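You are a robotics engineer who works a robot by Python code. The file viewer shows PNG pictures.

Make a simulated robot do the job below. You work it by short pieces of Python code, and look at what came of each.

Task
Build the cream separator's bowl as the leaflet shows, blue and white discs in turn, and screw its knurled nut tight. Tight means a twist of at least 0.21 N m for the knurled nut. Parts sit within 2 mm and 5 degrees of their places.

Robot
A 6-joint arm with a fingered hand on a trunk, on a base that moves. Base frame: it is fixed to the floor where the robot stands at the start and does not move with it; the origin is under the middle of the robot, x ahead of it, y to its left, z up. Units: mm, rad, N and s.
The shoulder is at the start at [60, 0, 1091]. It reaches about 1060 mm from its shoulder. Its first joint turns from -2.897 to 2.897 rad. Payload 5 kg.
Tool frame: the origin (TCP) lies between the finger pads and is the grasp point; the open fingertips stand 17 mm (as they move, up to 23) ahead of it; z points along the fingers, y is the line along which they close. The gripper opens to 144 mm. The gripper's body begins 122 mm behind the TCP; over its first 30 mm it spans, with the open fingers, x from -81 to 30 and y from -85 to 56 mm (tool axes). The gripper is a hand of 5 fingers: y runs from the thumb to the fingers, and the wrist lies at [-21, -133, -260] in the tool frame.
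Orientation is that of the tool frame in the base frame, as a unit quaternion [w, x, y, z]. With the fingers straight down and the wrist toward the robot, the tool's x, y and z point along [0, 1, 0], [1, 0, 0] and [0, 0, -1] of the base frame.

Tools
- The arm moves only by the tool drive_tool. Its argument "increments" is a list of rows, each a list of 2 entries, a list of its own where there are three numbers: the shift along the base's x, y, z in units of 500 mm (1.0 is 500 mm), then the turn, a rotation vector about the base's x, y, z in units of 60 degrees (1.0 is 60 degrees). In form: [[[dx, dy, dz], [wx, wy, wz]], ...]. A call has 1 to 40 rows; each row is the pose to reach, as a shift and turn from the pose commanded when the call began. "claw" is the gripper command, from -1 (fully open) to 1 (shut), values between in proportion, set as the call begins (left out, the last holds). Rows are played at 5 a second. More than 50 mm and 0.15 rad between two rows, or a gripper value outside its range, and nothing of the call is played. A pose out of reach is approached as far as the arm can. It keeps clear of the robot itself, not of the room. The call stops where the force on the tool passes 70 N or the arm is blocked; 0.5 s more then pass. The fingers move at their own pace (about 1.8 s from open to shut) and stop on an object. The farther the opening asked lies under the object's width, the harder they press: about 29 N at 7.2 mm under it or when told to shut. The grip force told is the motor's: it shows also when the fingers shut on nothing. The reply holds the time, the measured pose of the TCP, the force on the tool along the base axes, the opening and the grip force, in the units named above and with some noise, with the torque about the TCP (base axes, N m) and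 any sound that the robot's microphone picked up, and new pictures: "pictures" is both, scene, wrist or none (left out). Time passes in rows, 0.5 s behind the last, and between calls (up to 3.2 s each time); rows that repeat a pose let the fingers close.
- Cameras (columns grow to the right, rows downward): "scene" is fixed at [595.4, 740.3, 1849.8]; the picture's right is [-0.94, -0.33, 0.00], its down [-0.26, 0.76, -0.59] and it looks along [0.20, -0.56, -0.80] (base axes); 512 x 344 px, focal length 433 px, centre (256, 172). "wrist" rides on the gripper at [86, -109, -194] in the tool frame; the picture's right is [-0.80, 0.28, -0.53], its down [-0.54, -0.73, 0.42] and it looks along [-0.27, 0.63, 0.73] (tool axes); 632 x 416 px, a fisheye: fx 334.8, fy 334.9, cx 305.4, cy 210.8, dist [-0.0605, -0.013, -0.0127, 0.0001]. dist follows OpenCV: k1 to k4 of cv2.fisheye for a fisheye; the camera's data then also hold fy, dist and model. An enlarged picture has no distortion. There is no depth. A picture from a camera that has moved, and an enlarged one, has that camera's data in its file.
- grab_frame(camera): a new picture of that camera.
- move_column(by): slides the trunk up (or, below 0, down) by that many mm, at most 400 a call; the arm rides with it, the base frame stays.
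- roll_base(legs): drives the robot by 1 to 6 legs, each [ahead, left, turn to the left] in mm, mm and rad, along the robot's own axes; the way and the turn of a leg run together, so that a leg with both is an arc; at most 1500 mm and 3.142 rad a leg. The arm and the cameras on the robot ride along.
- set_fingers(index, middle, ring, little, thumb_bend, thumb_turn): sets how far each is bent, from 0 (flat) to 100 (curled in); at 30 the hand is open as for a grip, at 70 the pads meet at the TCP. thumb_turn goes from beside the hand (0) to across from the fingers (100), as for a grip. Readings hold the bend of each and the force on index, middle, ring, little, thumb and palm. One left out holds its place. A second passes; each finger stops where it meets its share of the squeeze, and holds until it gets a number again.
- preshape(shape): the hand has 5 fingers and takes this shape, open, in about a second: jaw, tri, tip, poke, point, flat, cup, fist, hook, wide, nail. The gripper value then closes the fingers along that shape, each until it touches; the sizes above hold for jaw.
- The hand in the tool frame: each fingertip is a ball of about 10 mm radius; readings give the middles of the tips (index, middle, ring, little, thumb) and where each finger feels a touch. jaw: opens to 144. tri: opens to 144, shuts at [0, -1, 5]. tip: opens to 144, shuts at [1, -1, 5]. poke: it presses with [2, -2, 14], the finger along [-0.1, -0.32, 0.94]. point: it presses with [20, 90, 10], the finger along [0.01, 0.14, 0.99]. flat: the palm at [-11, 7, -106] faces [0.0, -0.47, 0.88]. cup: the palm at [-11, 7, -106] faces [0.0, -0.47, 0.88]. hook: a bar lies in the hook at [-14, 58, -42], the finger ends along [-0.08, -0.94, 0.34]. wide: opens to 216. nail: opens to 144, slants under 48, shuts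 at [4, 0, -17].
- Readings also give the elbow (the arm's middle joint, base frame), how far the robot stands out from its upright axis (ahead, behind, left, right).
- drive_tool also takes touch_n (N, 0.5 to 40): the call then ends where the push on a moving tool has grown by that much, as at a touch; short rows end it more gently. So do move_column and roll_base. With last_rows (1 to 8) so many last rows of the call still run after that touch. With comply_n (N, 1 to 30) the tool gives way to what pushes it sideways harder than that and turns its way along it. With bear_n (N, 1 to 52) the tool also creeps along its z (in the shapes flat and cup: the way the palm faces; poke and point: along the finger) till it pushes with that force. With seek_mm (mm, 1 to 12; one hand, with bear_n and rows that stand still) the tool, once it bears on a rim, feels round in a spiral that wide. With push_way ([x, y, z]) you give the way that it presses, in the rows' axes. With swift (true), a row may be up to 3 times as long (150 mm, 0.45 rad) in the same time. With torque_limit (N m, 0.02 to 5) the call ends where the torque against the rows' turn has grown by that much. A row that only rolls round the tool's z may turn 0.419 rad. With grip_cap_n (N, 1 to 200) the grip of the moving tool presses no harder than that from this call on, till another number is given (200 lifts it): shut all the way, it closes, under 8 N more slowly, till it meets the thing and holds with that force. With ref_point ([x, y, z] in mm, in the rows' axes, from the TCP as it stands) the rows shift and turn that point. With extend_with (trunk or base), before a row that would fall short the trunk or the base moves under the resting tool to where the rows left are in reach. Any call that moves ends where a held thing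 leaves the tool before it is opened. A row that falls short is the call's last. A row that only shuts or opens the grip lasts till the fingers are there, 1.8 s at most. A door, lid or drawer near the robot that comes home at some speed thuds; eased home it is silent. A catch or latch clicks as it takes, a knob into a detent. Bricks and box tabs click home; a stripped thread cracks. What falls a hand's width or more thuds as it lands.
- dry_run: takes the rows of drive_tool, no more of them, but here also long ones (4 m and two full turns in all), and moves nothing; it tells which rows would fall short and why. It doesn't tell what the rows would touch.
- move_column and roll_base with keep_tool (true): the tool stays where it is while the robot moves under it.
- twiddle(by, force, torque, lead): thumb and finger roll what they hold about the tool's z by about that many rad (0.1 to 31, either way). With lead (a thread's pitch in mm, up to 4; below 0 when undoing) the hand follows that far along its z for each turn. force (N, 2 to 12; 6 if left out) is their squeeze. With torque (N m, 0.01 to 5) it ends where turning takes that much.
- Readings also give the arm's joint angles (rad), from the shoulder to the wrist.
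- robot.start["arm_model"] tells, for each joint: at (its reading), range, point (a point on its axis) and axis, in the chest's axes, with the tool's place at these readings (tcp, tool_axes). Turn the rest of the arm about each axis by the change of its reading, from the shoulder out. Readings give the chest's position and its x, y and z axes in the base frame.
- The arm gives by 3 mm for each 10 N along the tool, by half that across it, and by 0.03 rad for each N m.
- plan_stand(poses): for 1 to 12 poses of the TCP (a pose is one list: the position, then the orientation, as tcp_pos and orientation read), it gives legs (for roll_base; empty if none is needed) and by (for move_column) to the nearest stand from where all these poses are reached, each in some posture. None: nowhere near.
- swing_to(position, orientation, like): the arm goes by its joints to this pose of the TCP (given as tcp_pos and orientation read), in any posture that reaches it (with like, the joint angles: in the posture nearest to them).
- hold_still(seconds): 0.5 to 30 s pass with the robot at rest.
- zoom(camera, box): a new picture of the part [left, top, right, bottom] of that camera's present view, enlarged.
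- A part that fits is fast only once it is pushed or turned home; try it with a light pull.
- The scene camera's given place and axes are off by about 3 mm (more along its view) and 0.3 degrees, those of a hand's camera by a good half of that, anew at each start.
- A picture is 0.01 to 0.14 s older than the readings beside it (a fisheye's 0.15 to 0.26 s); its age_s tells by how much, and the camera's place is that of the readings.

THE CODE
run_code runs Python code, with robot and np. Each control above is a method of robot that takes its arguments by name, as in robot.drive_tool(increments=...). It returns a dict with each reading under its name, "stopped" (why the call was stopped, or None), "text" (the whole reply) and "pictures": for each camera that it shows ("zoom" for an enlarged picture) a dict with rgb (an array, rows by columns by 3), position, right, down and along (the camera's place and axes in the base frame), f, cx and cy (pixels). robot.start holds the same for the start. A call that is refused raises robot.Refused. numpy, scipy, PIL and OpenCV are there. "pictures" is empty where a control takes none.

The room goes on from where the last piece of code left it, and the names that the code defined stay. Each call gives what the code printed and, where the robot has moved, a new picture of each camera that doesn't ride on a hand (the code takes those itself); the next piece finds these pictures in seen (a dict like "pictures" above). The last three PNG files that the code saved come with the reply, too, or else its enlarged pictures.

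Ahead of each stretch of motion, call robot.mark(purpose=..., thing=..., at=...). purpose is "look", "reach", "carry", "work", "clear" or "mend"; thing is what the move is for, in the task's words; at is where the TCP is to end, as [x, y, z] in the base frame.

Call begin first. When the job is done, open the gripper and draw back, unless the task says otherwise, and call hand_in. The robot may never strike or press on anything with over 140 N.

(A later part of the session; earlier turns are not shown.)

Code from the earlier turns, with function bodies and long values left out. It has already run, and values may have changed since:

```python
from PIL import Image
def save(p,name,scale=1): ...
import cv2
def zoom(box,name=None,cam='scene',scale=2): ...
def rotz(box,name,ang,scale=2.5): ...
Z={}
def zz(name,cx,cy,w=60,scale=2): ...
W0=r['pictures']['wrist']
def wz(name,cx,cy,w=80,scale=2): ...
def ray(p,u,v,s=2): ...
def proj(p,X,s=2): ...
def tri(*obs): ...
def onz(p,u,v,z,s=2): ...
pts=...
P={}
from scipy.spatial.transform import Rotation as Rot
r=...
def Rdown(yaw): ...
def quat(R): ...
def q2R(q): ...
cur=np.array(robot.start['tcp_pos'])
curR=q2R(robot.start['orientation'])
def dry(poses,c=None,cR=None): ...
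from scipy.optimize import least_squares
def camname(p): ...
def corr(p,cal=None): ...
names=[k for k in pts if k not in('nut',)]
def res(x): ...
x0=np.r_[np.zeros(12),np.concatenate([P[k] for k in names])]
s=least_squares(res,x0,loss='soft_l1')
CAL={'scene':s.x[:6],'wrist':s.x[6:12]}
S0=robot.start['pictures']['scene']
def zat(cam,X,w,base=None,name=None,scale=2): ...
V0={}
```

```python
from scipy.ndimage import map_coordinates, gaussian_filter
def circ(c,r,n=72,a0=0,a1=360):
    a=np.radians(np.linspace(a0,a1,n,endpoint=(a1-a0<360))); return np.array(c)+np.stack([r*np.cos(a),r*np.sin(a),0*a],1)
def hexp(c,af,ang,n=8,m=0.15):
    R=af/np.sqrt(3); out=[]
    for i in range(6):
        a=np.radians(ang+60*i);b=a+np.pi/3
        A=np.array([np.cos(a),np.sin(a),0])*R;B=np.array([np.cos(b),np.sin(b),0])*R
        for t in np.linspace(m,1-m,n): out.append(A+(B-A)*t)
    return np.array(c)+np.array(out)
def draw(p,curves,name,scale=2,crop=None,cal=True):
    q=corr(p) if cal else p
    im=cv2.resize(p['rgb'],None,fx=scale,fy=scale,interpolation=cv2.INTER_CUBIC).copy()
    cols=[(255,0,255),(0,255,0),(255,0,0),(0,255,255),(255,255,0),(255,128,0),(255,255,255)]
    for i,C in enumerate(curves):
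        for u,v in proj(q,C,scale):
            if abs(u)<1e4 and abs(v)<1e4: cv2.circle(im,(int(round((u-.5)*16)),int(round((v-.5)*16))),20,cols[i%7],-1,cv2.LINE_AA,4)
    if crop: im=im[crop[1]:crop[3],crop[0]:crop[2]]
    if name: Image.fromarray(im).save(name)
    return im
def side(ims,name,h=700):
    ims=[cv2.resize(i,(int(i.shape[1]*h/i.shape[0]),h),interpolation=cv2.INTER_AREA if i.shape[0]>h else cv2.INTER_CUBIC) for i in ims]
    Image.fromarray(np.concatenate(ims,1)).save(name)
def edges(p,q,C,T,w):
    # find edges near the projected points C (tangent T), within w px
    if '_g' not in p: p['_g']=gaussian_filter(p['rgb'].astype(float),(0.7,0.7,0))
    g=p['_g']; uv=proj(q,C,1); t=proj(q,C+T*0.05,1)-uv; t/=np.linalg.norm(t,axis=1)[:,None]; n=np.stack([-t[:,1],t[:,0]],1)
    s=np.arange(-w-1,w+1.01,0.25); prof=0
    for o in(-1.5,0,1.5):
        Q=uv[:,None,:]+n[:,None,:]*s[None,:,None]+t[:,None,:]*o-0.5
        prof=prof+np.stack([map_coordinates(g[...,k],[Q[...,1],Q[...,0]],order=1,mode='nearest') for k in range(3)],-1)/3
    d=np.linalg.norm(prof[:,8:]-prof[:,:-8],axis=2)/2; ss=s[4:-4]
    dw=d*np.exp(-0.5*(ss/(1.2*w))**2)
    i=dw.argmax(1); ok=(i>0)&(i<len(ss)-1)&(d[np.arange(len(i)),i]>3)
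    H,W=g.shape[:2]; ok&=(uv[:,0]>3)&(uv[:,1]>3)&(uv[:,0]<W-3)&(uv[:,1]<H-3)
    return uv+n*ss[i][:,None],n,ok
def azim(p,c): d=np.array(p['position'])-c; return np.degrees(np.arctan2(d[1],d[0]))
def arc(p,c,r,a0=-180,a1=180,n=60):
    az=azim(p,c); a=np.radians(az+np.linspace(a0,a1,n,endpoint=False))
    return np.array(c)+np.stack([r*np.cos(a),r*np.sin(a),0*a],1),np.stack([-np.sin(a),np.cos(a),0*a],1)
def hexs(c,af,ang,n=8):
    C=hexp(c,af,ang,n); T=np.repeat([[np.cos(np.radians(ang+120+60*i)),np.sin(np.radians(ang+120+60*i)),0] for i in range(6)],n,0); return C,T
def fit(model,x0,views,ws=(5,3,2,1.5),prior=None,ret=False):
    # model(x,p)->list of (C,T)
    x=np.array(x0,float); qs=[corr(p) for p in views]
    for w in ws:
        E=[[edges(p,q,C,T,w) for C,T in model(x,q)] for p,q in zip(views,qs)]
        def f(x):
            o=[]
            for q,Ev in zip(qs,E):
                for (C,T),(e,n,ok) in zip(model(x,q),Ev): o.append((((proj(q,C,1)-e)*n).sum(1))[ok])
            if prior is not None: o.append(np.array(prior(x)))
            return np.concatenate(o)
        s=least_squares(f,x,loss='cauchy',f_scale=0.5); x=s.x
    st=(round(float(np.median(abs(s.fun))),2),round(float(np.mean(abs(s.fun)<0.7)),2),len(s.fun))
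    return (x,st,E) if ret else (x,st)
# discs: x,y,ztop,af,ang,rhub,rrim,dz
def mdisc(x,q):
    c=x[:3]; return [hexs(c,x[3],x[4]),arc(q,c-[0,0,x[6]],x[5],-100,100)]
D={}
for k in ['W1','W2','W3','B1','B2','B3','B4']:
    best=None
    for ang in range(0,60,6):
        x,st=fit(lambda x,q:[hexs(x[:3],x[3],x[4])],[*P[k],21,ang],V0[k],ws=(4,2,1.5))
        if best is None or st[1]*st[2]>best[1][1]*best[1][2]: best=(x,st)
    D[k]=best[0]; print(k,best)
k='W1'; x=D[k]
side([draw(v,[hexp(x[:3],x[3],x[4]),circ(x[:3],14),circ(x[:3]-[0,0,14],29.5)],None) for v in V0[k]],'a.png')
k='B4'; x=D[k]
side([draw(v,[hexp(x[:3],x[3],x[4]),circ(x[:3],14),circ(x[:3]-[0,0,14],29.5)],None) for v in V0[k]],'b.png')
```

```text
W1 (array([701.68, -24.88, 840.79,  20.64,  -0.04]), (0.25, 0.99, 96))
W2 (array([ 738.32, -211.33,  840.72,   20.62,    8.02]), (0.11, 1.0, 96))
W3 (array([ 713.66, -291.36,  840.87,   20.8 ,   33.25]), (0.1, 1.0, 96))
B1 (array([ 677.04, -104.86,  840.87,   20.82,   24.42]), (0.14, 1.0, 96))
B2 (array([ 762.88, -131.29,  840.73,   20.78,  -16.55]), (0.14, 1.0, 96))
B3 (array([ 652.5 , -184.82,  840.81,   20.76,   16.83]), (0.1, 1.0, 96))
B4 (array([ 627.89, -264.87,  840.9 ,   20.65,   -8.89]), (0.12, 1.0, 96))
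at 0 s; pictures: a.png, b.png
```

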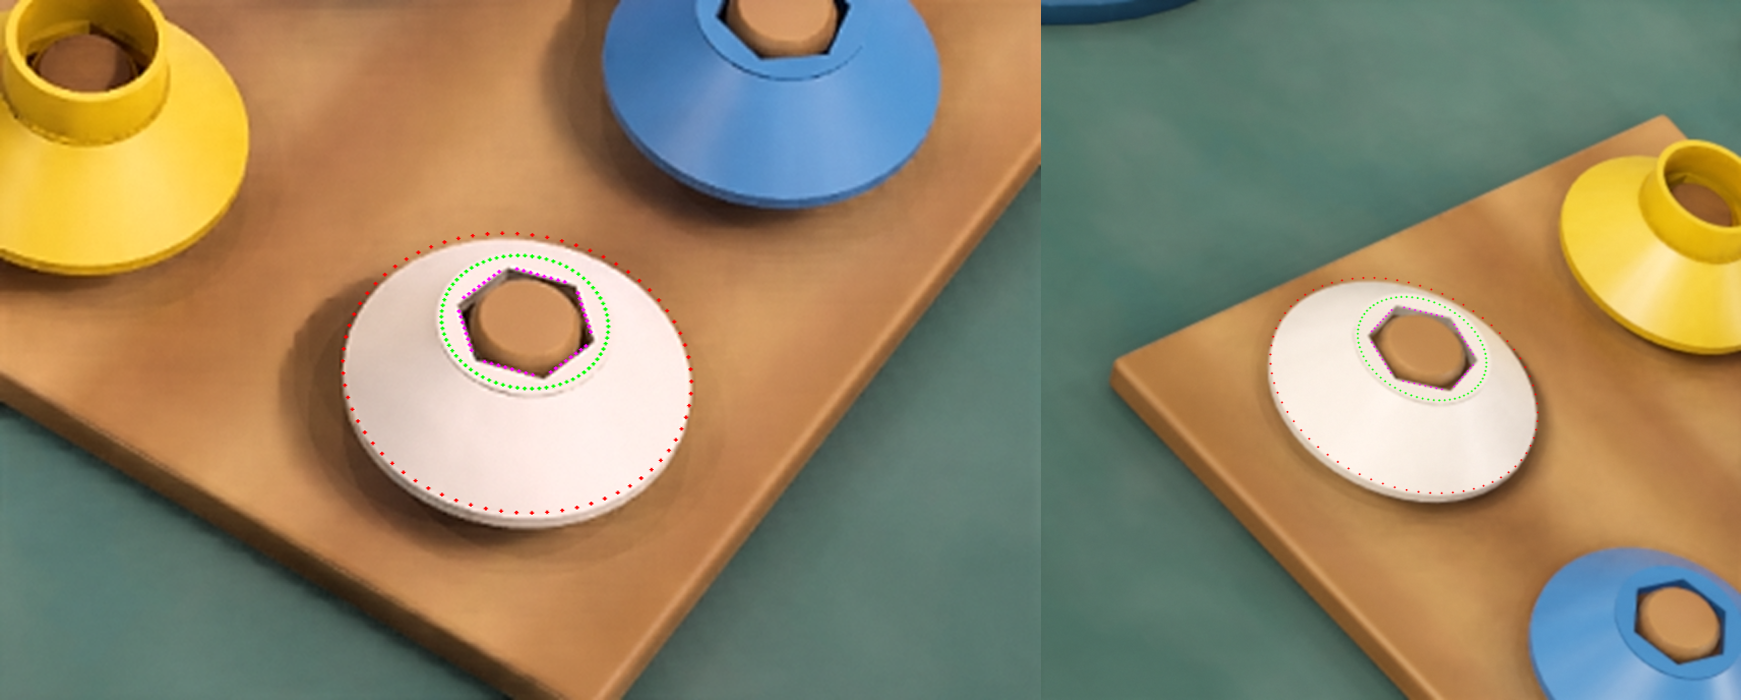

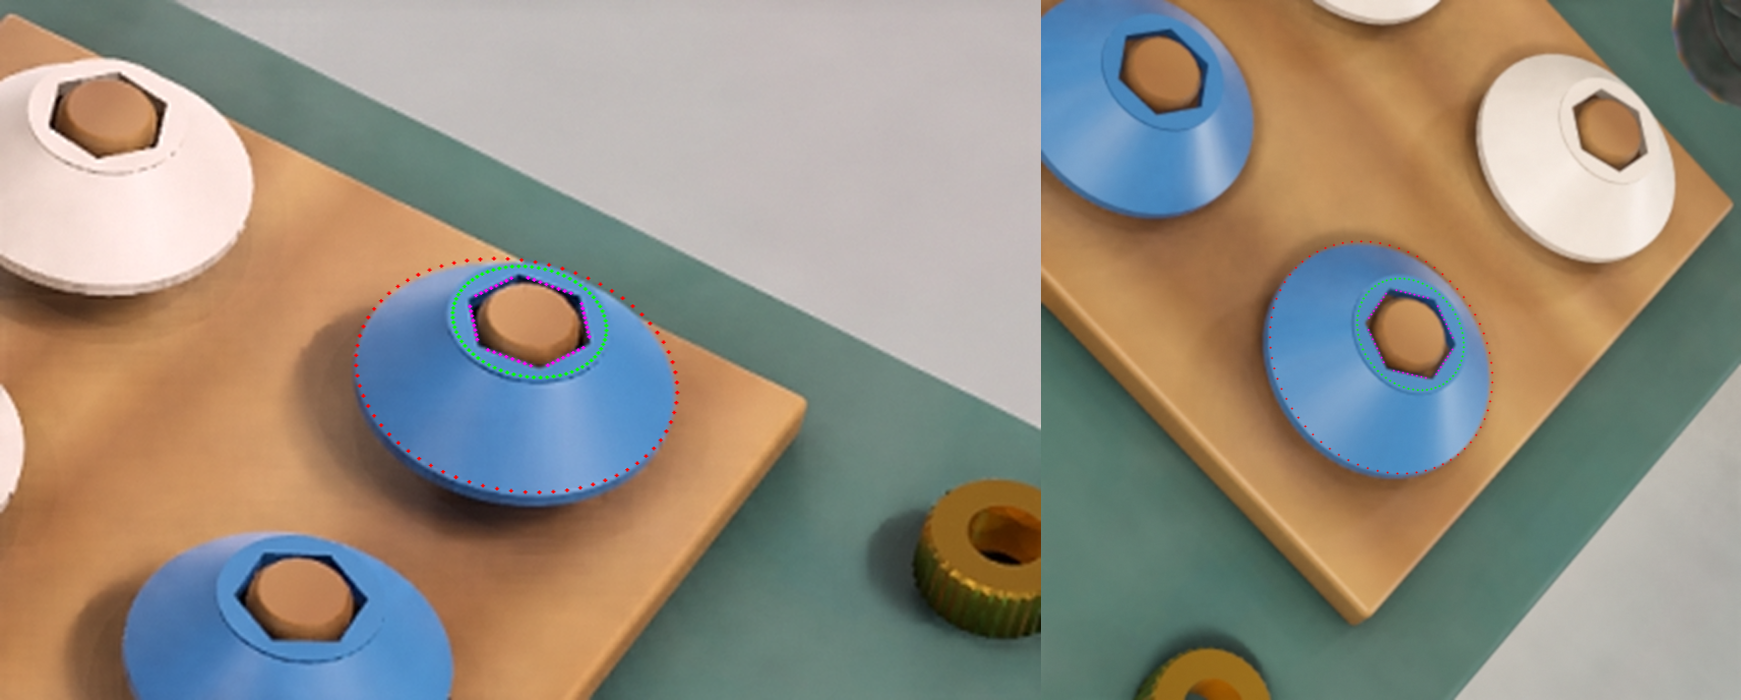

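```python
for k in ['W1','W2','B1','B3']:
    c=D[k][:3]
    x,st=fit(lambda x,q:[arc(q,[x[0],x[1],x[3]],x[2],95,265),arc(q,[x[0],x[1],x[4]],x[2],-85,85)],[c[0],c[1],29.5,c[2]-15.5,c[2]-18],V0[k],ws=(2,1.5,1))
    print(k,x,st,x[:2]-c[:2],c[2]-x[3:])
# ring: outer top (far), outer bottom(near), inner top(near), inner bottom (far)
def mring(x,q): return [arc(q,[x[0],x[1],x[2]],x[4],100,260),arc(q,[x[0],x[1],x[3]],x[4],-80,80),arc(q,[x[0],x[1],x[2]],x[5],-80,80),arc(q,[x[0],x[1],x[3]],x[5],100,260)]
xr,st=fit(mring,[899,-80,820.5,817.5,35.3,31.3],V0['ring c'],ws=(4,3,2,1.5)); print('ring',xr,st)
side([draw(v,[c for c,t in mring(xr,v)],None) for v in V0['ring c']],'a.png')
# base by clicks
sv=V0['spindle top']
sp=P['spindle top']
def mbase(x,q): return [arc(q,[x[0],x[1],x[2]],x[3],-180,180),arc(q,[x[0],x[1],x[4]],x[5],-180,180),arc(q,[x[0],x[1],x[6]],x[7],-180,180)]
xb=[sp[0],sp[1],sp[2],6,930,39,924,30]
side([draw(v,[c for c,t in mbase(xb,v)],None) for v in sv],'b.png')
def prof(p,u,v,c,s=2):
    # for a point on the silhouette-free centre line: give (r at z) ray in the axial plane
    o,d=ray(corr(p),u,v,s); return o,d
print(tri((corr(sv[0]),511,418),(corr(sv[1]),697,873)))
print(tri((corr(sv[0]),513,434),(corr(sv[1]),698,910)))
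```

```text
W1 [701.72 -24.9   29.31 825.62 822.67] (0.25, 0.99, 240) [ 0.03 -0.01] [15.17 18.12]
W2 [ 738.33 -211.34   29.27  825.71  822.53] (0.03, 1.0, 240) [ 0.01 -0.01] [15.02 18.19]
B1 [ 677.06 -104.87   29.3   825.78  822.81] (0.03, 1.0, 240) [ 0.02 -0.02] [15.09 18.06]
B3 [ 652.52 -184.84   29.28  825.71  822.66] (0.02, 1.0, 240) [ 0.02 -0.02] [15.1  18.15]
ring [899.26 -80.48 821.06 817.72  35.23  31.47] (0.22, 0.96, 477)
(array([804.49, 158.01, 921.26]), [0.0843733428670808, 0.0843733428671934])
(array([804.5 , 157.31, 914.65]), [0.45048448876316055, 0.4504844887633089])
at 0 s; pictures: a.png, b.png
```

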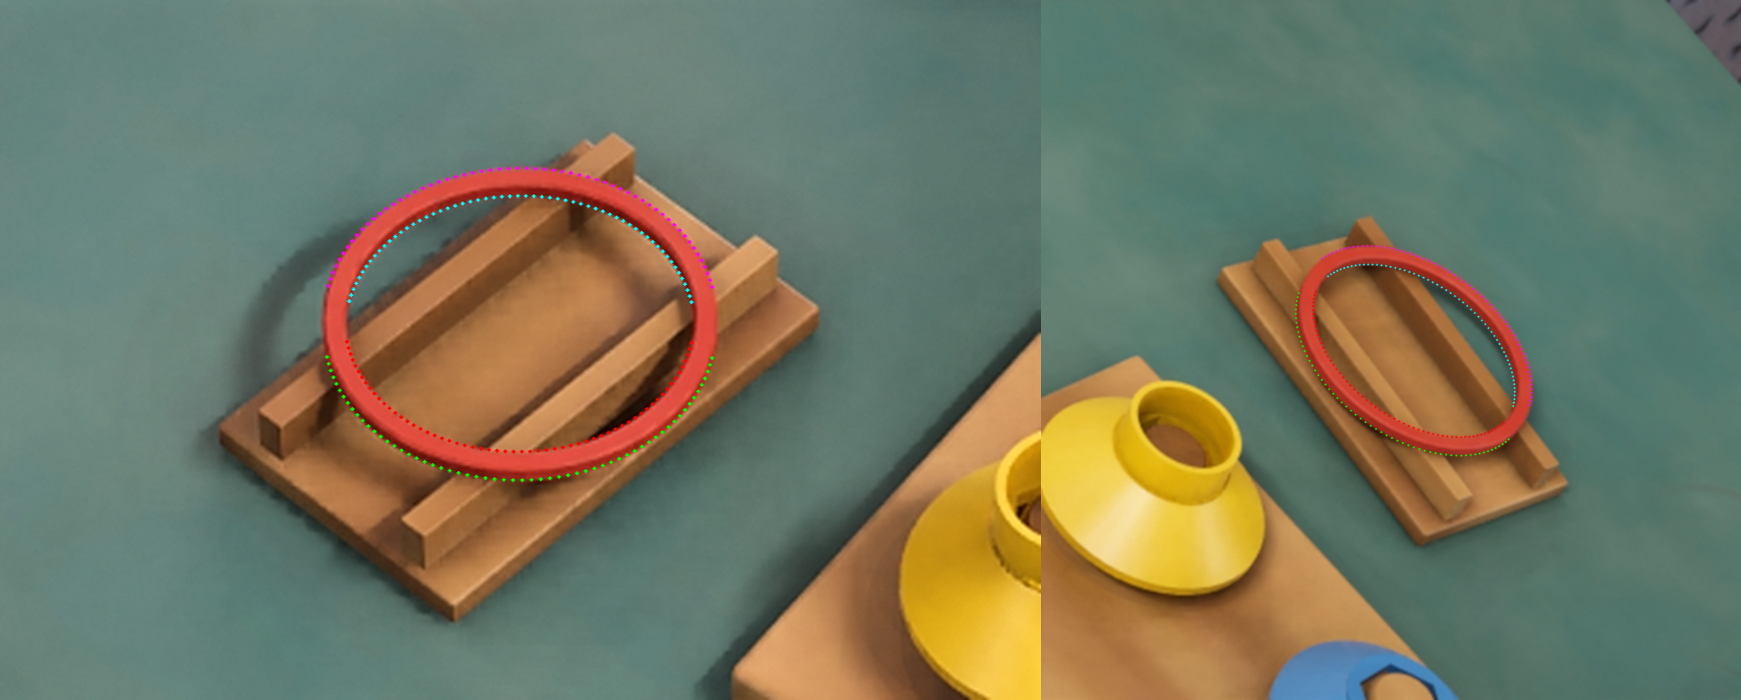

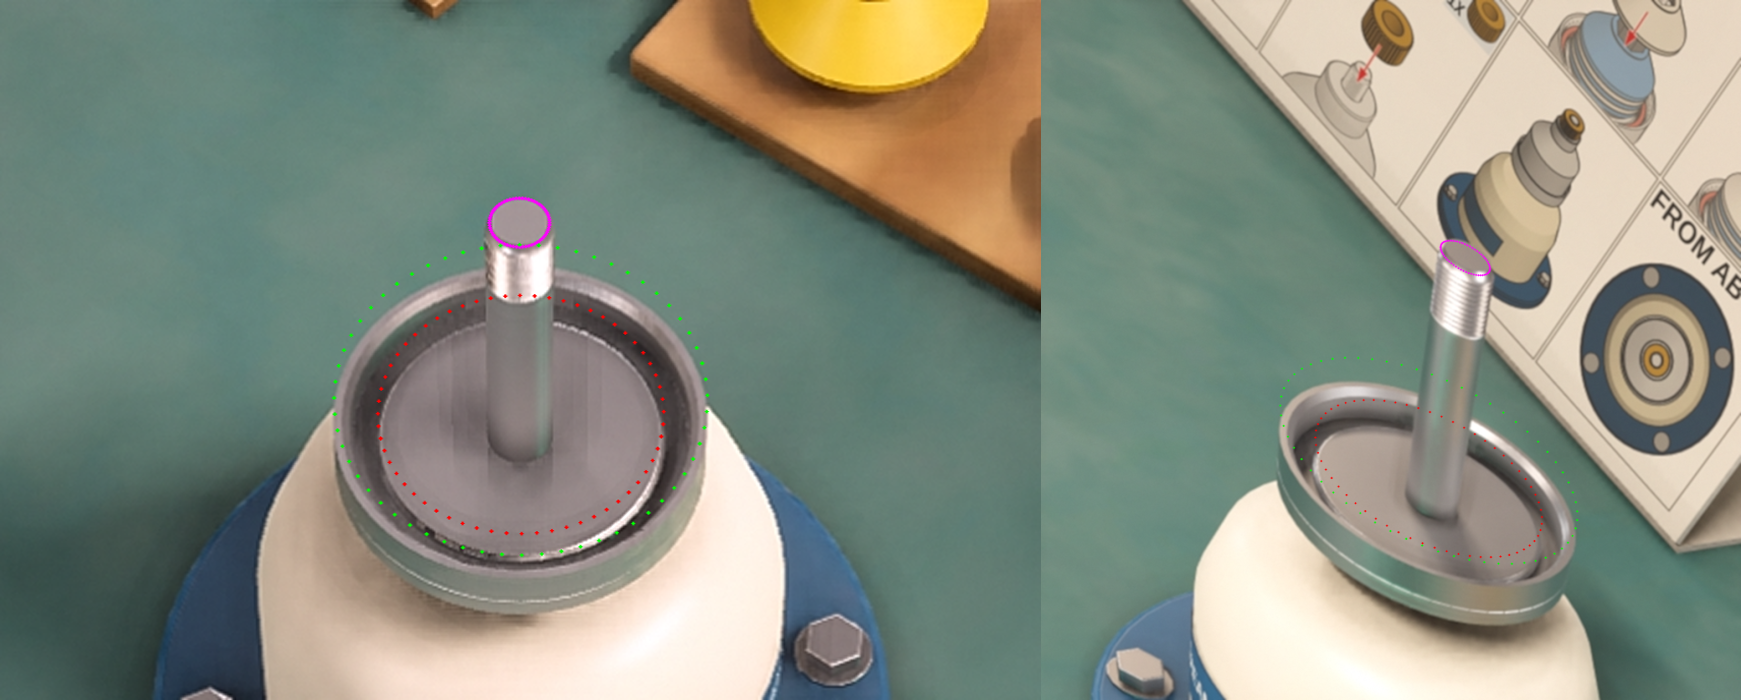

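```python
xb,st=fit(mbase,[sp[0],sp[1],sp[2],5.8,922,39,915,29.3],sv,ws=(4,3,2,1.5)); print('base',xb,st)
i1=[draw(v,[c for c,t in mbase(xb,v)],None) for v in sv]; side(i1,'a.png')
# distributor
dt=P['dist top']; dv=V0['dist top']
def mdist(x,q): return [arc(q,[x[0],x[1],x[2]],x[3]),arc(q,[x[0],x[1],x[4]],x[5],-130,130),arc(q,[x[0],x[1],x[6]],x[5],-80,80),arc(q,[x[0],x[1],x[7]],x[8],-100,100),arc(q,[x[0],x[1],x[2]],x[9])]
xd,st=fit(mdist,[*dt,7.3,806,27.8,801.5,817,14,8.8],dv,ws=(4,3,2,1.5)); print('dist',xd,st)
side([draw(v,[c for c,t in mdist(xd,v)],None) for v in dv],'b.png')
ht=P['hood top']; hv=V0['hood top']
def mhood(x,q): return [arc(q,[x[0],x[1],x[2]],x[3]),arc(q,[x[0],x[1],x[4]],x[5],-120,120),arc(q,[x[0],x[1],x[6]],x[5],-80,80),arc(q,[x[0],x[1],x[7]],x[8],-80,80),arc(q,[x[0],x[1],x[9]],x[8],100,260)]
xh,st=fit(mhood,[*ht,7.5,833,35.5,801,851,18,863],hv,ws=(6,4,3,2,1.5)); print('hood',xh,st)
side([draw(v,[c for c,t in mhood(xh,v)],None) for v in hv],'c.png')
```

```text
base [804.73 156.54 991.98   5.7  922.1   39.14 915.45  29.89] (0.31, 0.78, 299)
dist [628.66  81.76 851.37   7.16 806.85  26.87 801.59 819.69  13.77   8.48] (0.25, 0.73, 560)
hood [ 845.51 -263.13  863.23    7.24  832.27   35.39  801.39  849.43   17.58  862.59] (0.02, 0.98, 596)
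at 0 s; pictures: a.png, b.png, c.png
```

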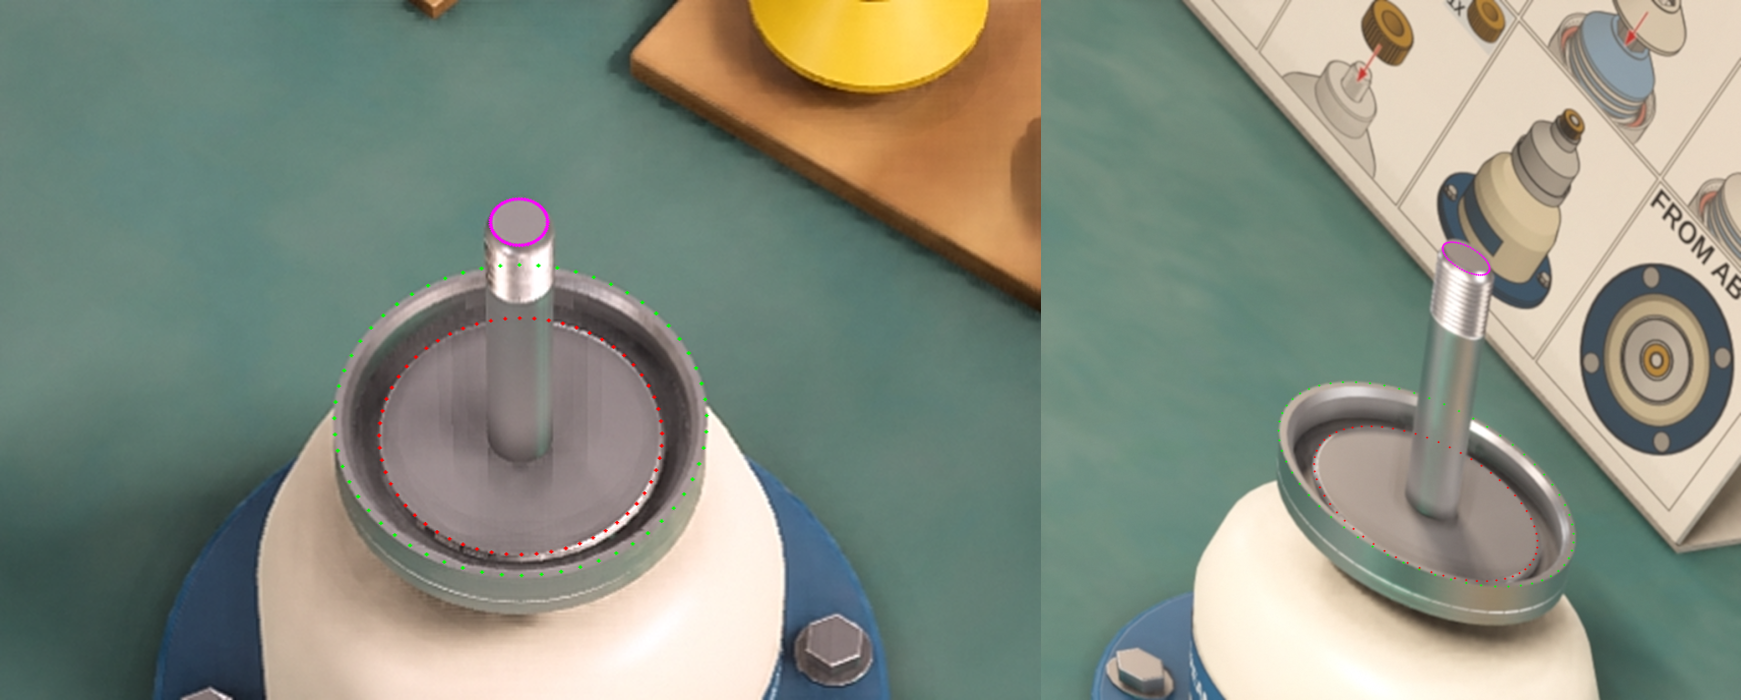

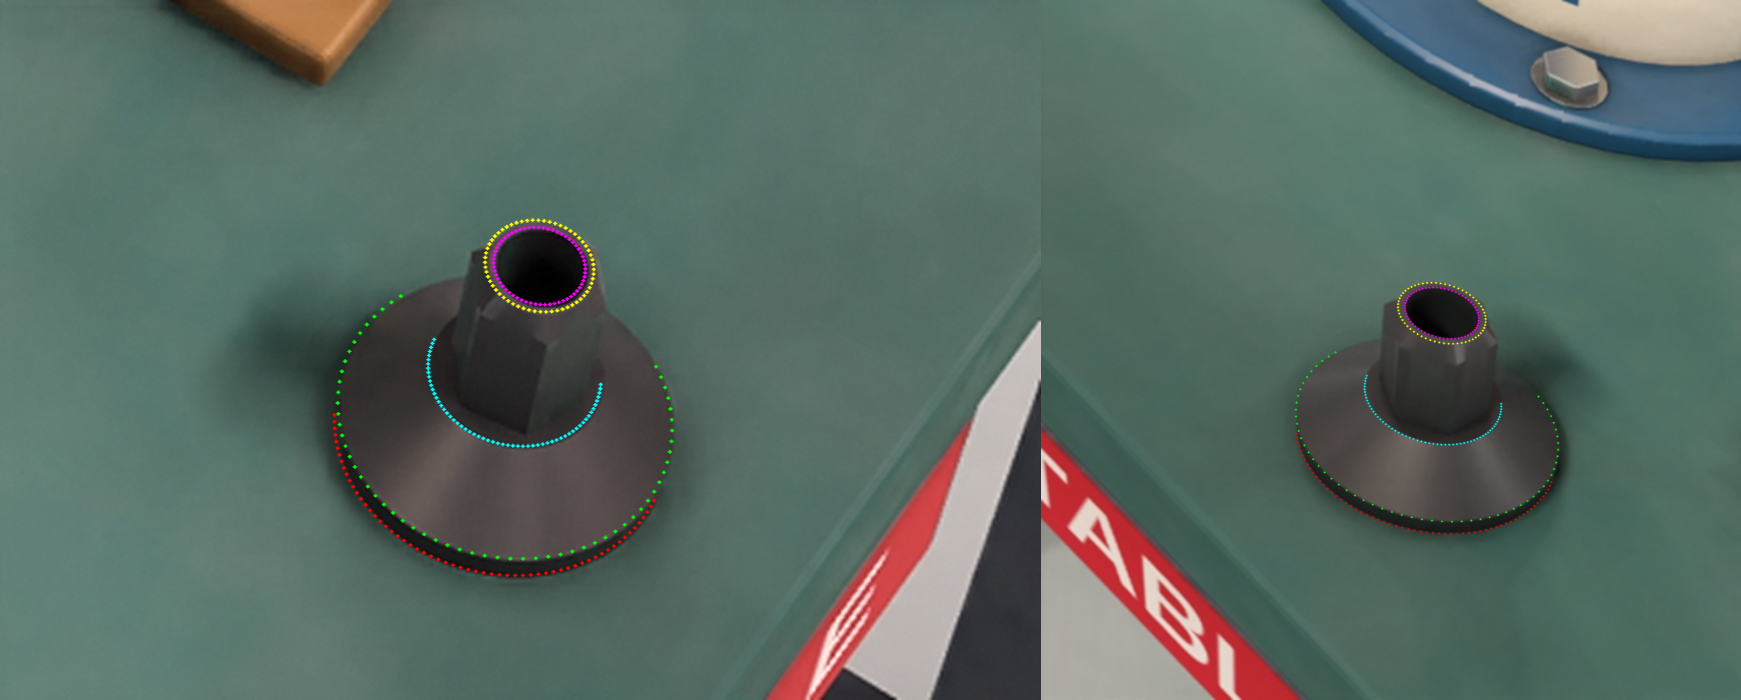

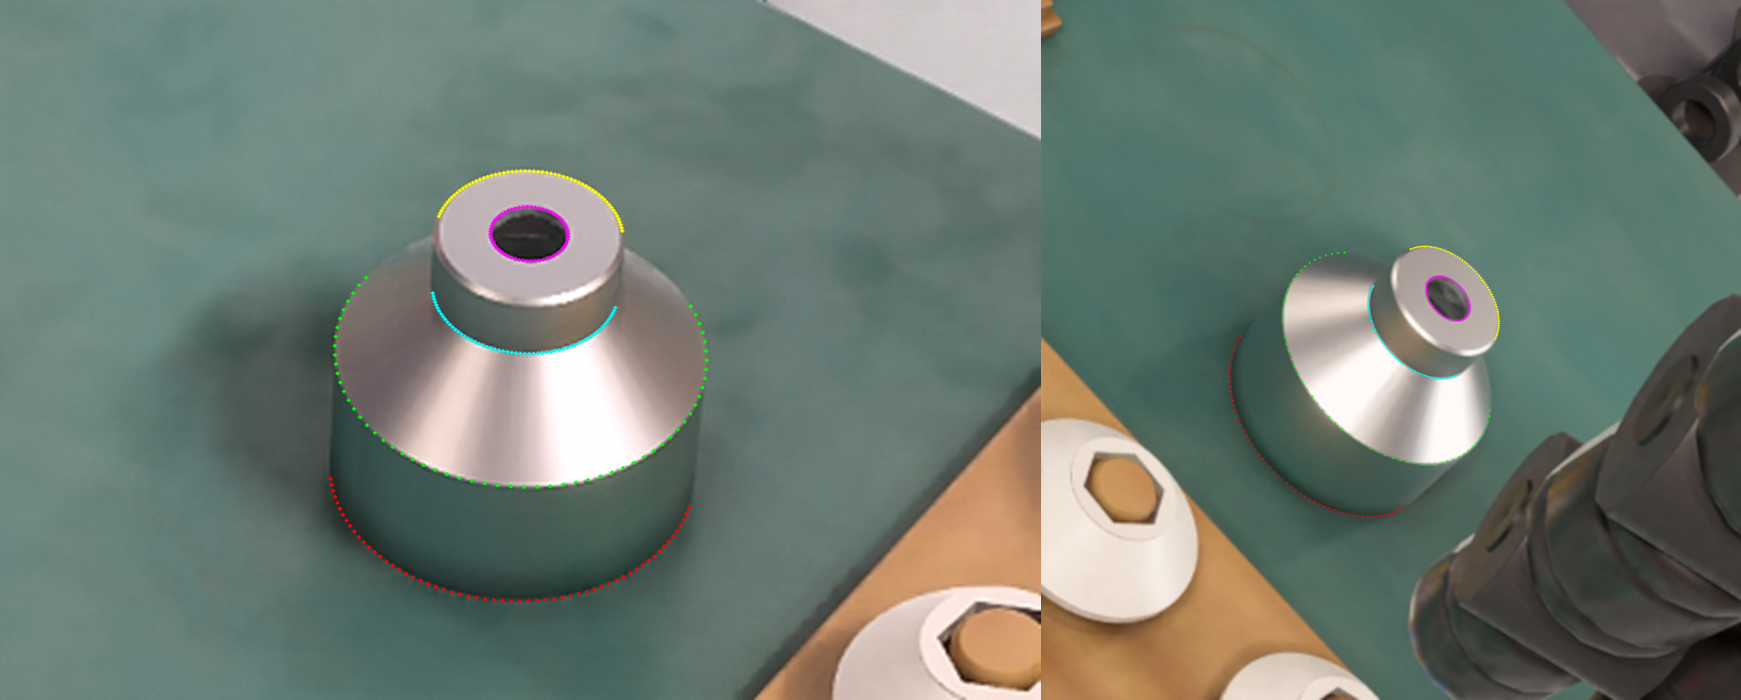

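```python
yt=P['yel top']; yv=V0['yel top']
def myel(x,q): return [arc(q,[x[0],x[1],x[2]],x[3]),arc(q,[x[0],x[1],x[2]],x[4],100,260),arc(q,[x[0],x[1],x[6]],x[5],95,130),arc(q,[x[0],x[1],x[6]],x[5],230,265),arc(q,[x[0],x[1],x[7]],x[5],-85,85)]
xy_,st=fit(myel,[*yt,12.5,14,29.3,825.7,822.7],yv,ws=(4,3,2,1.5)); print('yel',xy_,st)
def crop3(p,X,r,sc=6,gamma=1.0,curves=()):
    q=corr(p); u,v=proj(q,X,1)[0]; rr=r*p['f']/((X-q['position'])@q['along'])
    pp=dict(p); pp['rgb']=(255*(p['rgb']/255.)**gamma).astype(np.uint8)
    return draw(pp,curves,None,sc,crop=[int(max(0,(u-rr)*sc)),int(max(0,(v-rr)*sc)),int((u+rr)*sc),int((v+rr)*sc)])
side([crop3(v,yt-[0,0,6],22) for v in yv],'a.png')
side([crop3(v,dt-[0,0,20],30,gamma=0.5) for v in dv],'b.png')
nv=V0['nut']; nt=P['nut']
def mnut(x,q): return [arc(q,[x[0],x[1],x[2]],x[3]),arc(q,[x[0],x[1],x[2]],x[4],100,260),arc(q,[x[0],x[1],x[5]],x[4],-80,80)]
xn,st=fit(mnut,[*nt,7.3,15,801.5],nv,ws=(5,3,2,1.5)); print('nut',xn,st)
side([crop3(v,nt,30,curves=[c for c,t in mnut(xn,v)],sc=3) for v in nv],'c.png')
rv=V0['ring c']
for a,b in [((258,392),(608,380)),((397,497),(412,426))]: print(onz(corr('ring'),*a,817.3))
print(onz(corr('ring'),603,118,817.3),onz(corr('ring'),745,219,817.3))
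```

```text
yel [787.39 -51.37 851.38  12.15  13.97  29.31 825.69 822.8 ] (0.24, 1.0, 600)
nut [ 534.29 -266.43  814.62    7.27   14.14  801.78] (0.24, 0.95, 356)
[936.13 -46.84 817.3 ]
[903.84 -32.17 817.3 ]
[ 898.8  -130.21  817.3 ] [ 865.78 -115.27  817.3 ]
at 0 s; pictures: a.png, b.png, c.png
```

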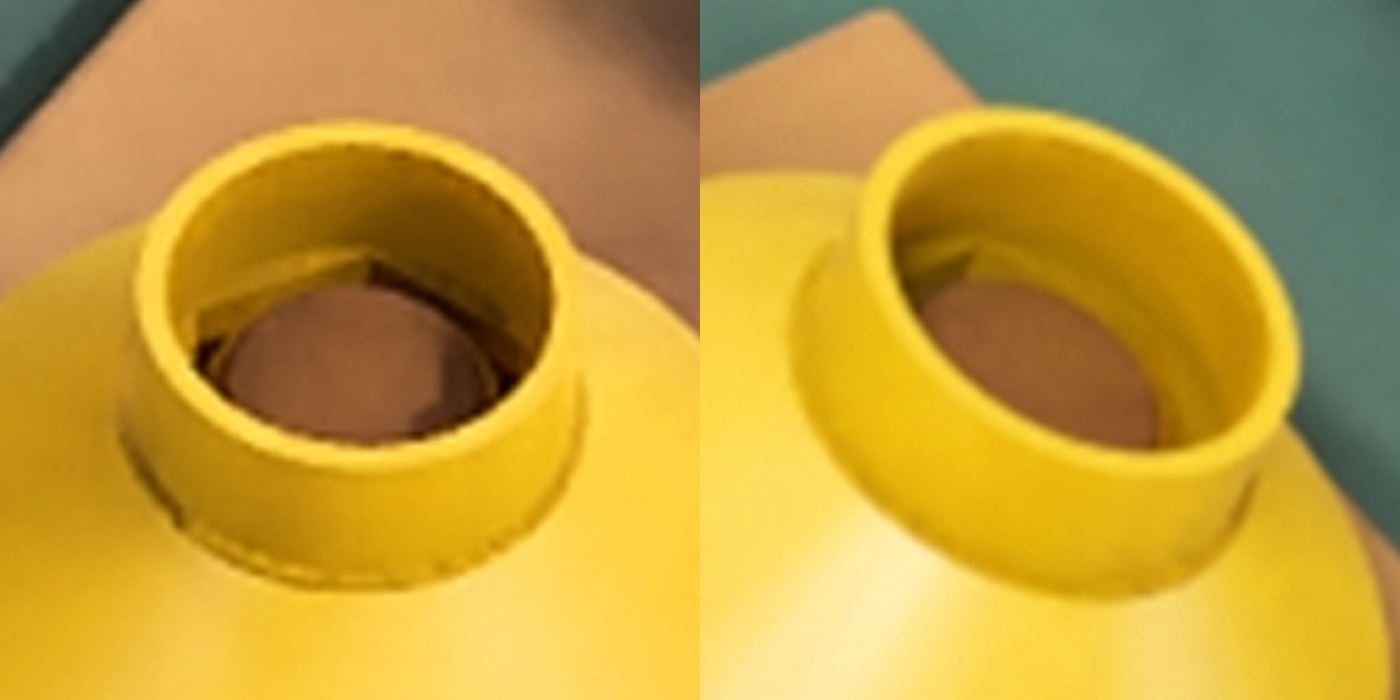

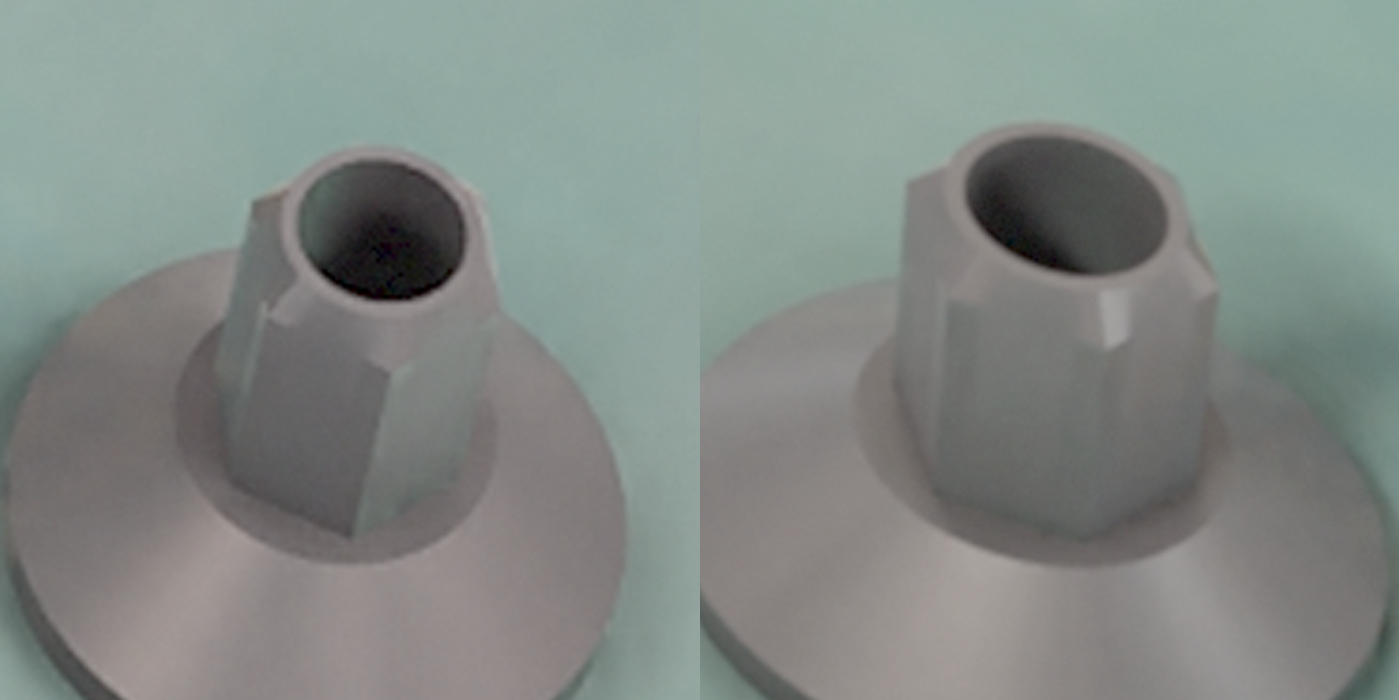

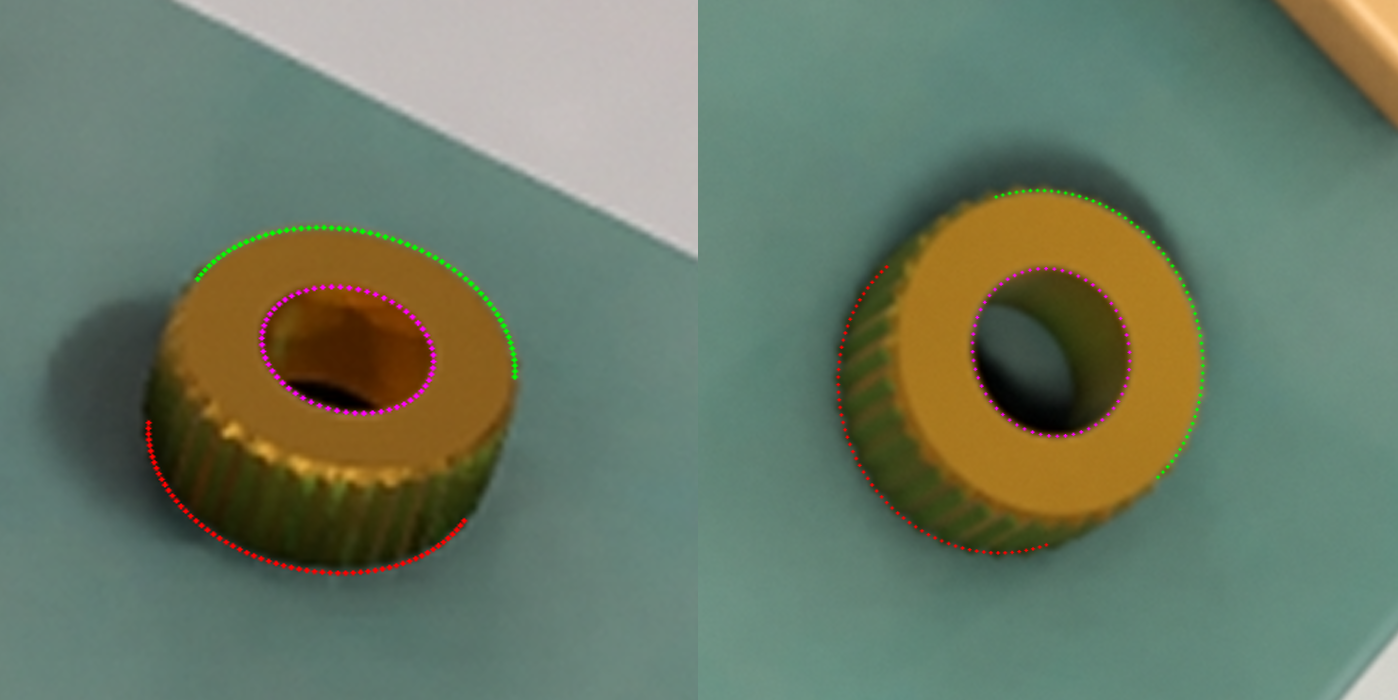

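```python
def hexvis(q,c,af,ang,near=True,lim=75,n=8):
    C,T=hexs(c,af,ang,n); az=azim(q,c)
    return C,T
def hexedges(q,c,af,ang,ang0,near=True,lim=70,n=8):
    C,T=hexs(c,af,ang,n); az=azim(q,c)+(0 if near else 180)
    m=np.repeat([abs((ang0+30+60*i-az+180)%360-180)<lim for i in range(6)],n)
    return C[m],T[m]
def vedges(q,c,af,ang,ang0,z0,z1,lim=110):
    az=azim(q,c); out=[]
    for i in range(6):
        if abs((ang0+60*i-az+180)%360-180)<lim:
            a=np.radians(ang+60*i); R=af/np.sqrt(3)
            out+= [[c[0]+R*np.cos(a),c[1]+R*np.sin(a),z] for z in np.linspace(z0,z1,10)]
    return np.array(out),np.tile([0,0,1.],(len(out),1))
def bright(p,g=0.5):
    q={k:v for k,v in p.items() if k!='_g'}; q['rgb']=np.clip(400*(p['rgb']/255.)**g-80,0,255).astype(np.uint8); return q
dvb=[bright(v) for v in dv]
res_=[]
for a0 in range(0,60,5):
    m=lambda x,q:[hexedges(q,np.array([xd[0],xd[1],819.7]),x[0],x[1],a0),vedges(q,xd[:3],x[0],x[1],a0,822,844)]
    x,st=fit(m,[19.8,a0],dvb,ws=(3,2,1.5)); res_.append((st[1]*st[2],x,st,a0))
res_.sort(key=lambda t:-t[0]); print(res_[:3])
x=res_[0][1]; HEXD=x
side([crop3(v,dt-[0,0,20],30,curves=[hexp([xd[0],xd[1],819.7],*x),hexp([xd[0],xd[1],846.5],*x)]) for v in dvb],'a.png')
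res_=[]
for a0 in range(0,60,5):
    m=lambda x,q:[hexedges(q,np.array([xy_[0],xy_[1],840.8]),20.75,x[0],a0,near=False,lim=50)]
    x,st=fit(m,[a0],yv,ws=(2,1.5)); res_.append((st[1]*st[2],x,st,a0))
res_.sort(key=lambda t:-t[0]); print(res_[:4])
side([crop3(v,yt-[0,0,6],22,curves=[hexp([xy_[0],xy_[1],840.8],20.75,res_[0][1][0])]) for v in yv],'b.png')
```

```text
[(71.04, array([20.01, 51.82]), (0.5, 0.64, 111), 55), (54.45, array([19.96, 51.22]), (0.5, 0.55, 99), 50), (53.94, array([20.24, 46.54]), (0.48, 0.62, 87), 45)]
[(24.08, array([43.59]), (0.23, 0.86, 28), 55), (21.060000000000002, array([44.06]), (0.49, 0.78, 27), 50), (20.0, array([-13.27]), (0.33, 0.8, 25), 0), (20.0, array([37.01]), (0.29, 0.8, 25), 25)]
at 0 s; pictures: a.png, b.png
```

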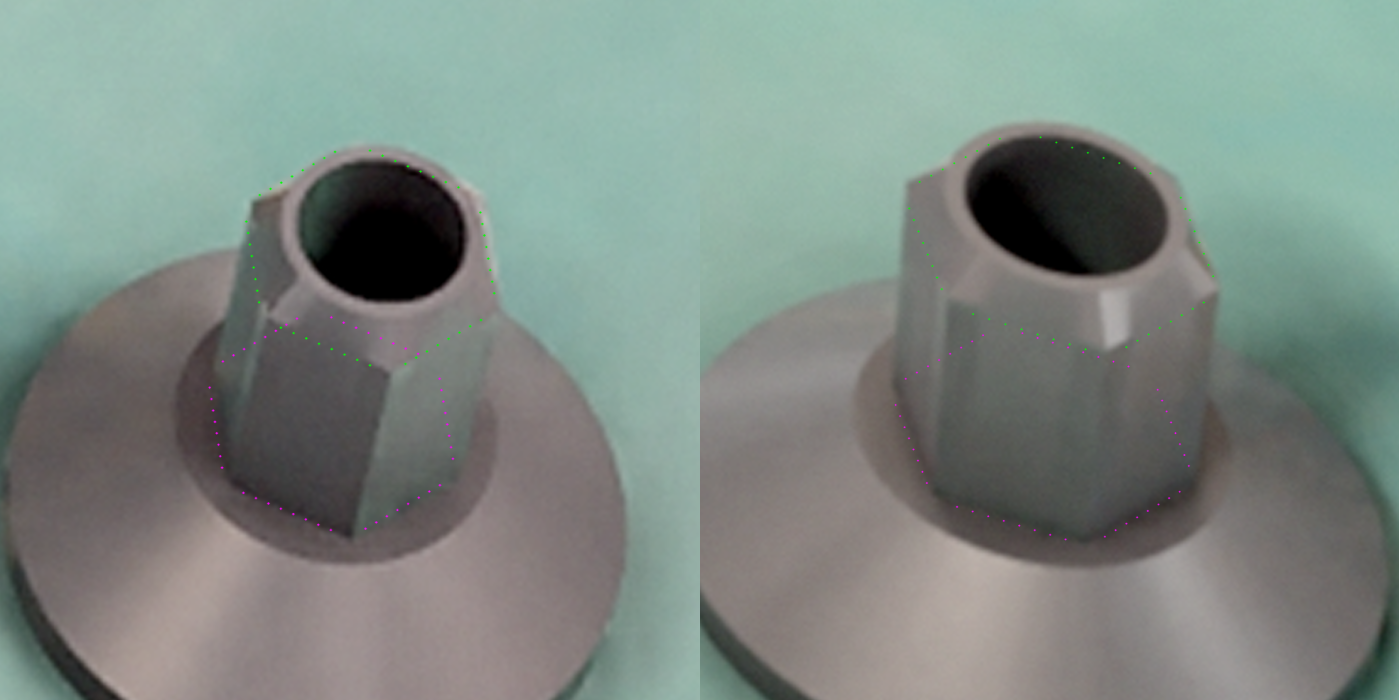

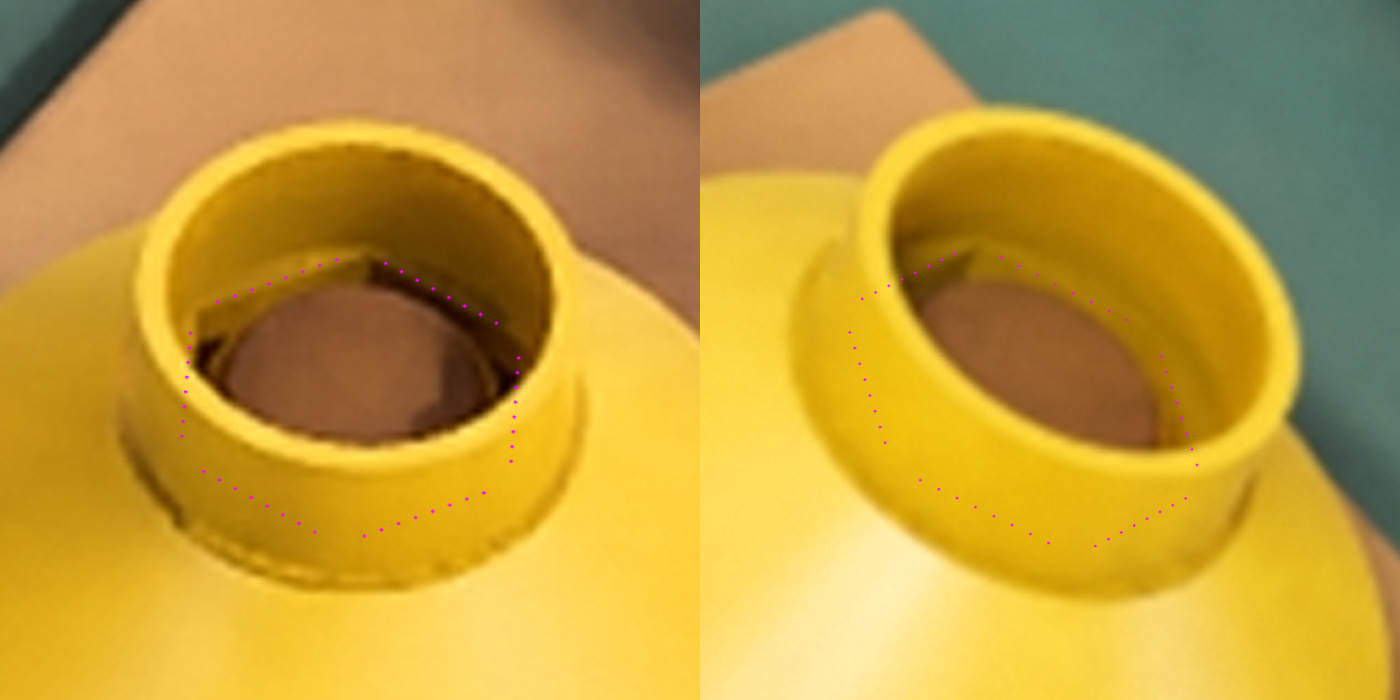

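```python
print('leaflet bottom',onz(corr(S0),187,201,801.4,1),onz(corr(S0),69,318,801.4,1))
D['Y']=np.array([xy_[0],xy_[1],840.8,20.75,42.8])
def camM(p):
    M=np.stack([p['right'],p['down'],p['along']],1); U,_,Vt=np.linalg.svd(M); return U@Vt
R0=Rdown(0).as_matrix(); MOUNT_R=R0.T@camM(W0); MOUNT_P=np.array([86.,-109,-194])
def toolpose(p):
    R=camM(p)@MOUNT_R.T; return np.array(p['position'])-R@MOUNT_P, Rot.from_matrix(R)
def yawof(R): y=R.as_matrix()[:,1]; return np.degrees(np.arctan2(y[1],y[0]))
def tiltof(R): return np.degrees((R*Rdown(yawof(R)).inv()).as_rotvec())[:2]
class S: pass
st_=S(); st_.cmd,st_.cmdR=toolpose(W0); st_.last=robot.start
def look():
    p=robot.grab_frame(camera='wrist')['pictures']['wrist']; st_.W=p; st_.pos,st_.R=toolpose(p); return p
def show(r,full=False):
    st_.last=r; look()
    if full: print(r['text'])
    else:
        print('t',r.get('time'),'stopped:',r['stopped'],'| F',r['contact_force'],'T',r['torque'],'gap',r['finger_gap'],'grip',r['grip_force'],'ff',r['finger forces'])
        ex=[l for l in r['text'].split('\n') if l.split(':')[0] not in ('time','tcp_pos','orientation','contact_force','torque','finger_gap','grip_force','shape','bend','finger forces','fingertips','joint angles','elbow','trunk travel left (down, up)','robot x, y, heading','stands out','chest position','chest axes')]
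        if ex: print('  ',ex)
        print('   tips',r['fingertips'])
    print('   pose',st_.pos,'yaw %.2f'%yawof(st_.R),'tilt',tiltof(st_.R),'cmd',st_.cmd,'yaw %.2f'%yawof(st_.cmdR))
def claw_for(g): return float(np.clip(1-2*g/144,-1,1))
from scipy.spatial.transform import Slerp
def path(wps,v=42,w=0.13,blend=40,acc=14,vend=None):
    # wps: list of (pos,Rot); rounded corners, eased ends; returns poses per row
    Pp=[st_.cmd]+[np.array(p,float) for p,R in wps]; Rr=[st_.cmdR]+[R for p,R in wps]
    L=[max(np.linalg.norm(Pp[i+1]-Pp[i]),(Rr[i+1]*Rr[i].inv()).magnitude()*v/w,1e-6) for i in range(len(wps))]
    Sx=np.r_[0,np.cumsum(L)]; X=np.array([np.r_[p,(R*Rr[0].inv()).as_rotvec()] for p,R in zip(Pp,Rr)])
    def at(s):
        for i in range(1,len(Sx)-1):
            b=min(blend,L[i-1]*0.5,L[i]*0.5)
            if abs(s-Sx[i])<b:
                t=(s-Sx[i]+b)/(2*b); A=X[i]+(X[i-1]-X[i])*b/L[i-1]; B=X[i]+(X[i+1]-X[i])*b/L[i]
                return (1-t)**2*A+2*t*(1-t)*X[i]+t*t*B
        return np.array([np.interp(s,Sx,X[:,k]) for k in range(6)])
    T=Sx[-1]; n=1
    while True:
        sp=np.array([min(v,acc*(i+0.7),(vend or acc)*(n-i-0.3)) for i in range(n)])
        if sp.sum()>=T: break
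        n+=1
    ss=np.cumsum(sp)/sp.sum()*T
    return [(at(s)[:3],Rot.from_rotvec(at(s)[3:])*Rr[0]) for s in ss]
def rows_of(ps): return [[[float(a) for a in (p-st_.cmd)/500],[float(a) for a in (R*st_.cmdR.inv()).as_rotvec()/(np.pi/3)]] for p,R in ps]
def play(ps,full=False,**kw):
    r=robot.drive_tool(increments=rows_of(ps),**kw)
    if r['stopped'] or kw.get('bear_n') or kw.get('comply_n'):
        look(); st_.cmd,st_.cmdR=st_.pos.copy(),st_.R
    else: st_.cmd,st_.cmdR=np.array(ps[-1][0],float),ps[-1][1]
    show(r,full); return r
def go(wps,v=42,blend=40,acc=14,vend=None,hold=0,**kw):
    ps=path(wps,v=v,blend=blend,acc=acc,vend=vend); ps+=[ps[-1]]*hold
    return play(ps,**kw)
def mark(purpose,thing,at): robot.mark(purpose=purpose,thing=thing,at=[round(float(a),1) for a in at])
mark('reach','red sealing ring',[xr[0],xr[1],832])
r=robot.preshape(shape='tri'); show(r)
r=go([((xr[0]-30,xr[1]-8,925),Rdown(-24)),((xr[0],xr[1],875),Rdown(-24))],claw=claw_for(88),full=True)
save(st_.W,'a.png',2)
```

```text
leaflet bottom [1013.85  165.    801.4 ] [1141.47  566.37  801.4 ]
t 0.9 stopped: None | F [0.6, -0.7, 0.6] T [0.01, -0.03, -0.01] gap 143.6 grip 0.0 ff [0.0, 0.0, 0.1, 0.0, 0.1, 0.0]
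   tips [[12.5, 81.6, 4.6], [-12.8, 81.5, 5.4], [-37.0, -9.3, -75.6], [-51.5, -13.5, -80.9], [-0.1, -83.0, 3.3]]
   pose [ 404.3  -209.06 1146.21] yaw -0.07 tilt [-0.04 -0.03] cmd [ 404.5 -209.  1146. ] yaw -0.00
time: 5.5
tcp_pos: [902.7, -79.5, 876.5]
orientation: [0.0, 0.839, 0.544, 0.001]
contact_force: [-0.5, 0.2, -0.2]
torque: [-0.04, 0.0, 0.0]
finger_gap: 87.6
grip_force: 0.1
shape: tri
bend: [46.0, 46.0, 95.0, 96.0, 46.0, 99.0]
finger forces: [0.0, 0.0, 0.0, 0.0, 0.0, 0.0]
fingertips: [[12.1, 53.9, 5.4], [-12.7, 53.9, 5.2], [-34.9, -9.5, -79.4], [-51.6, -12.0, -88.3], [0.3, -54.2, 4.0]]
joint angles: [0.063, 0.983, 0.0, 0.97, -0.56, 0.702, 0.428]
elbow: [373.1, -22.3, 1255.9]
joints allow a turn about the tool's z of: [0.698, -1.047]
trunk travel left (down, up): [-500.0, 90.0]
robot x, y, heading: [0.0, -3.2, -0.002]
stands out: [992.0, 319.0, 319.0, 319.0]
chest position: [1.5, 0.5, 1092.0]
chest axes: [[1.0, 0.0, -0.002], [0.0, 1.0, -0.0002], [0.002, 0.0002, 1.0]]
   pose [903.55 -80.53 875.95] yaw -24.08 tilt [ 0.14 -0.13] cmd [899.26 -80.48 875.  ] yaw -24.00
at 5 s; pictures: scene, a.png
```

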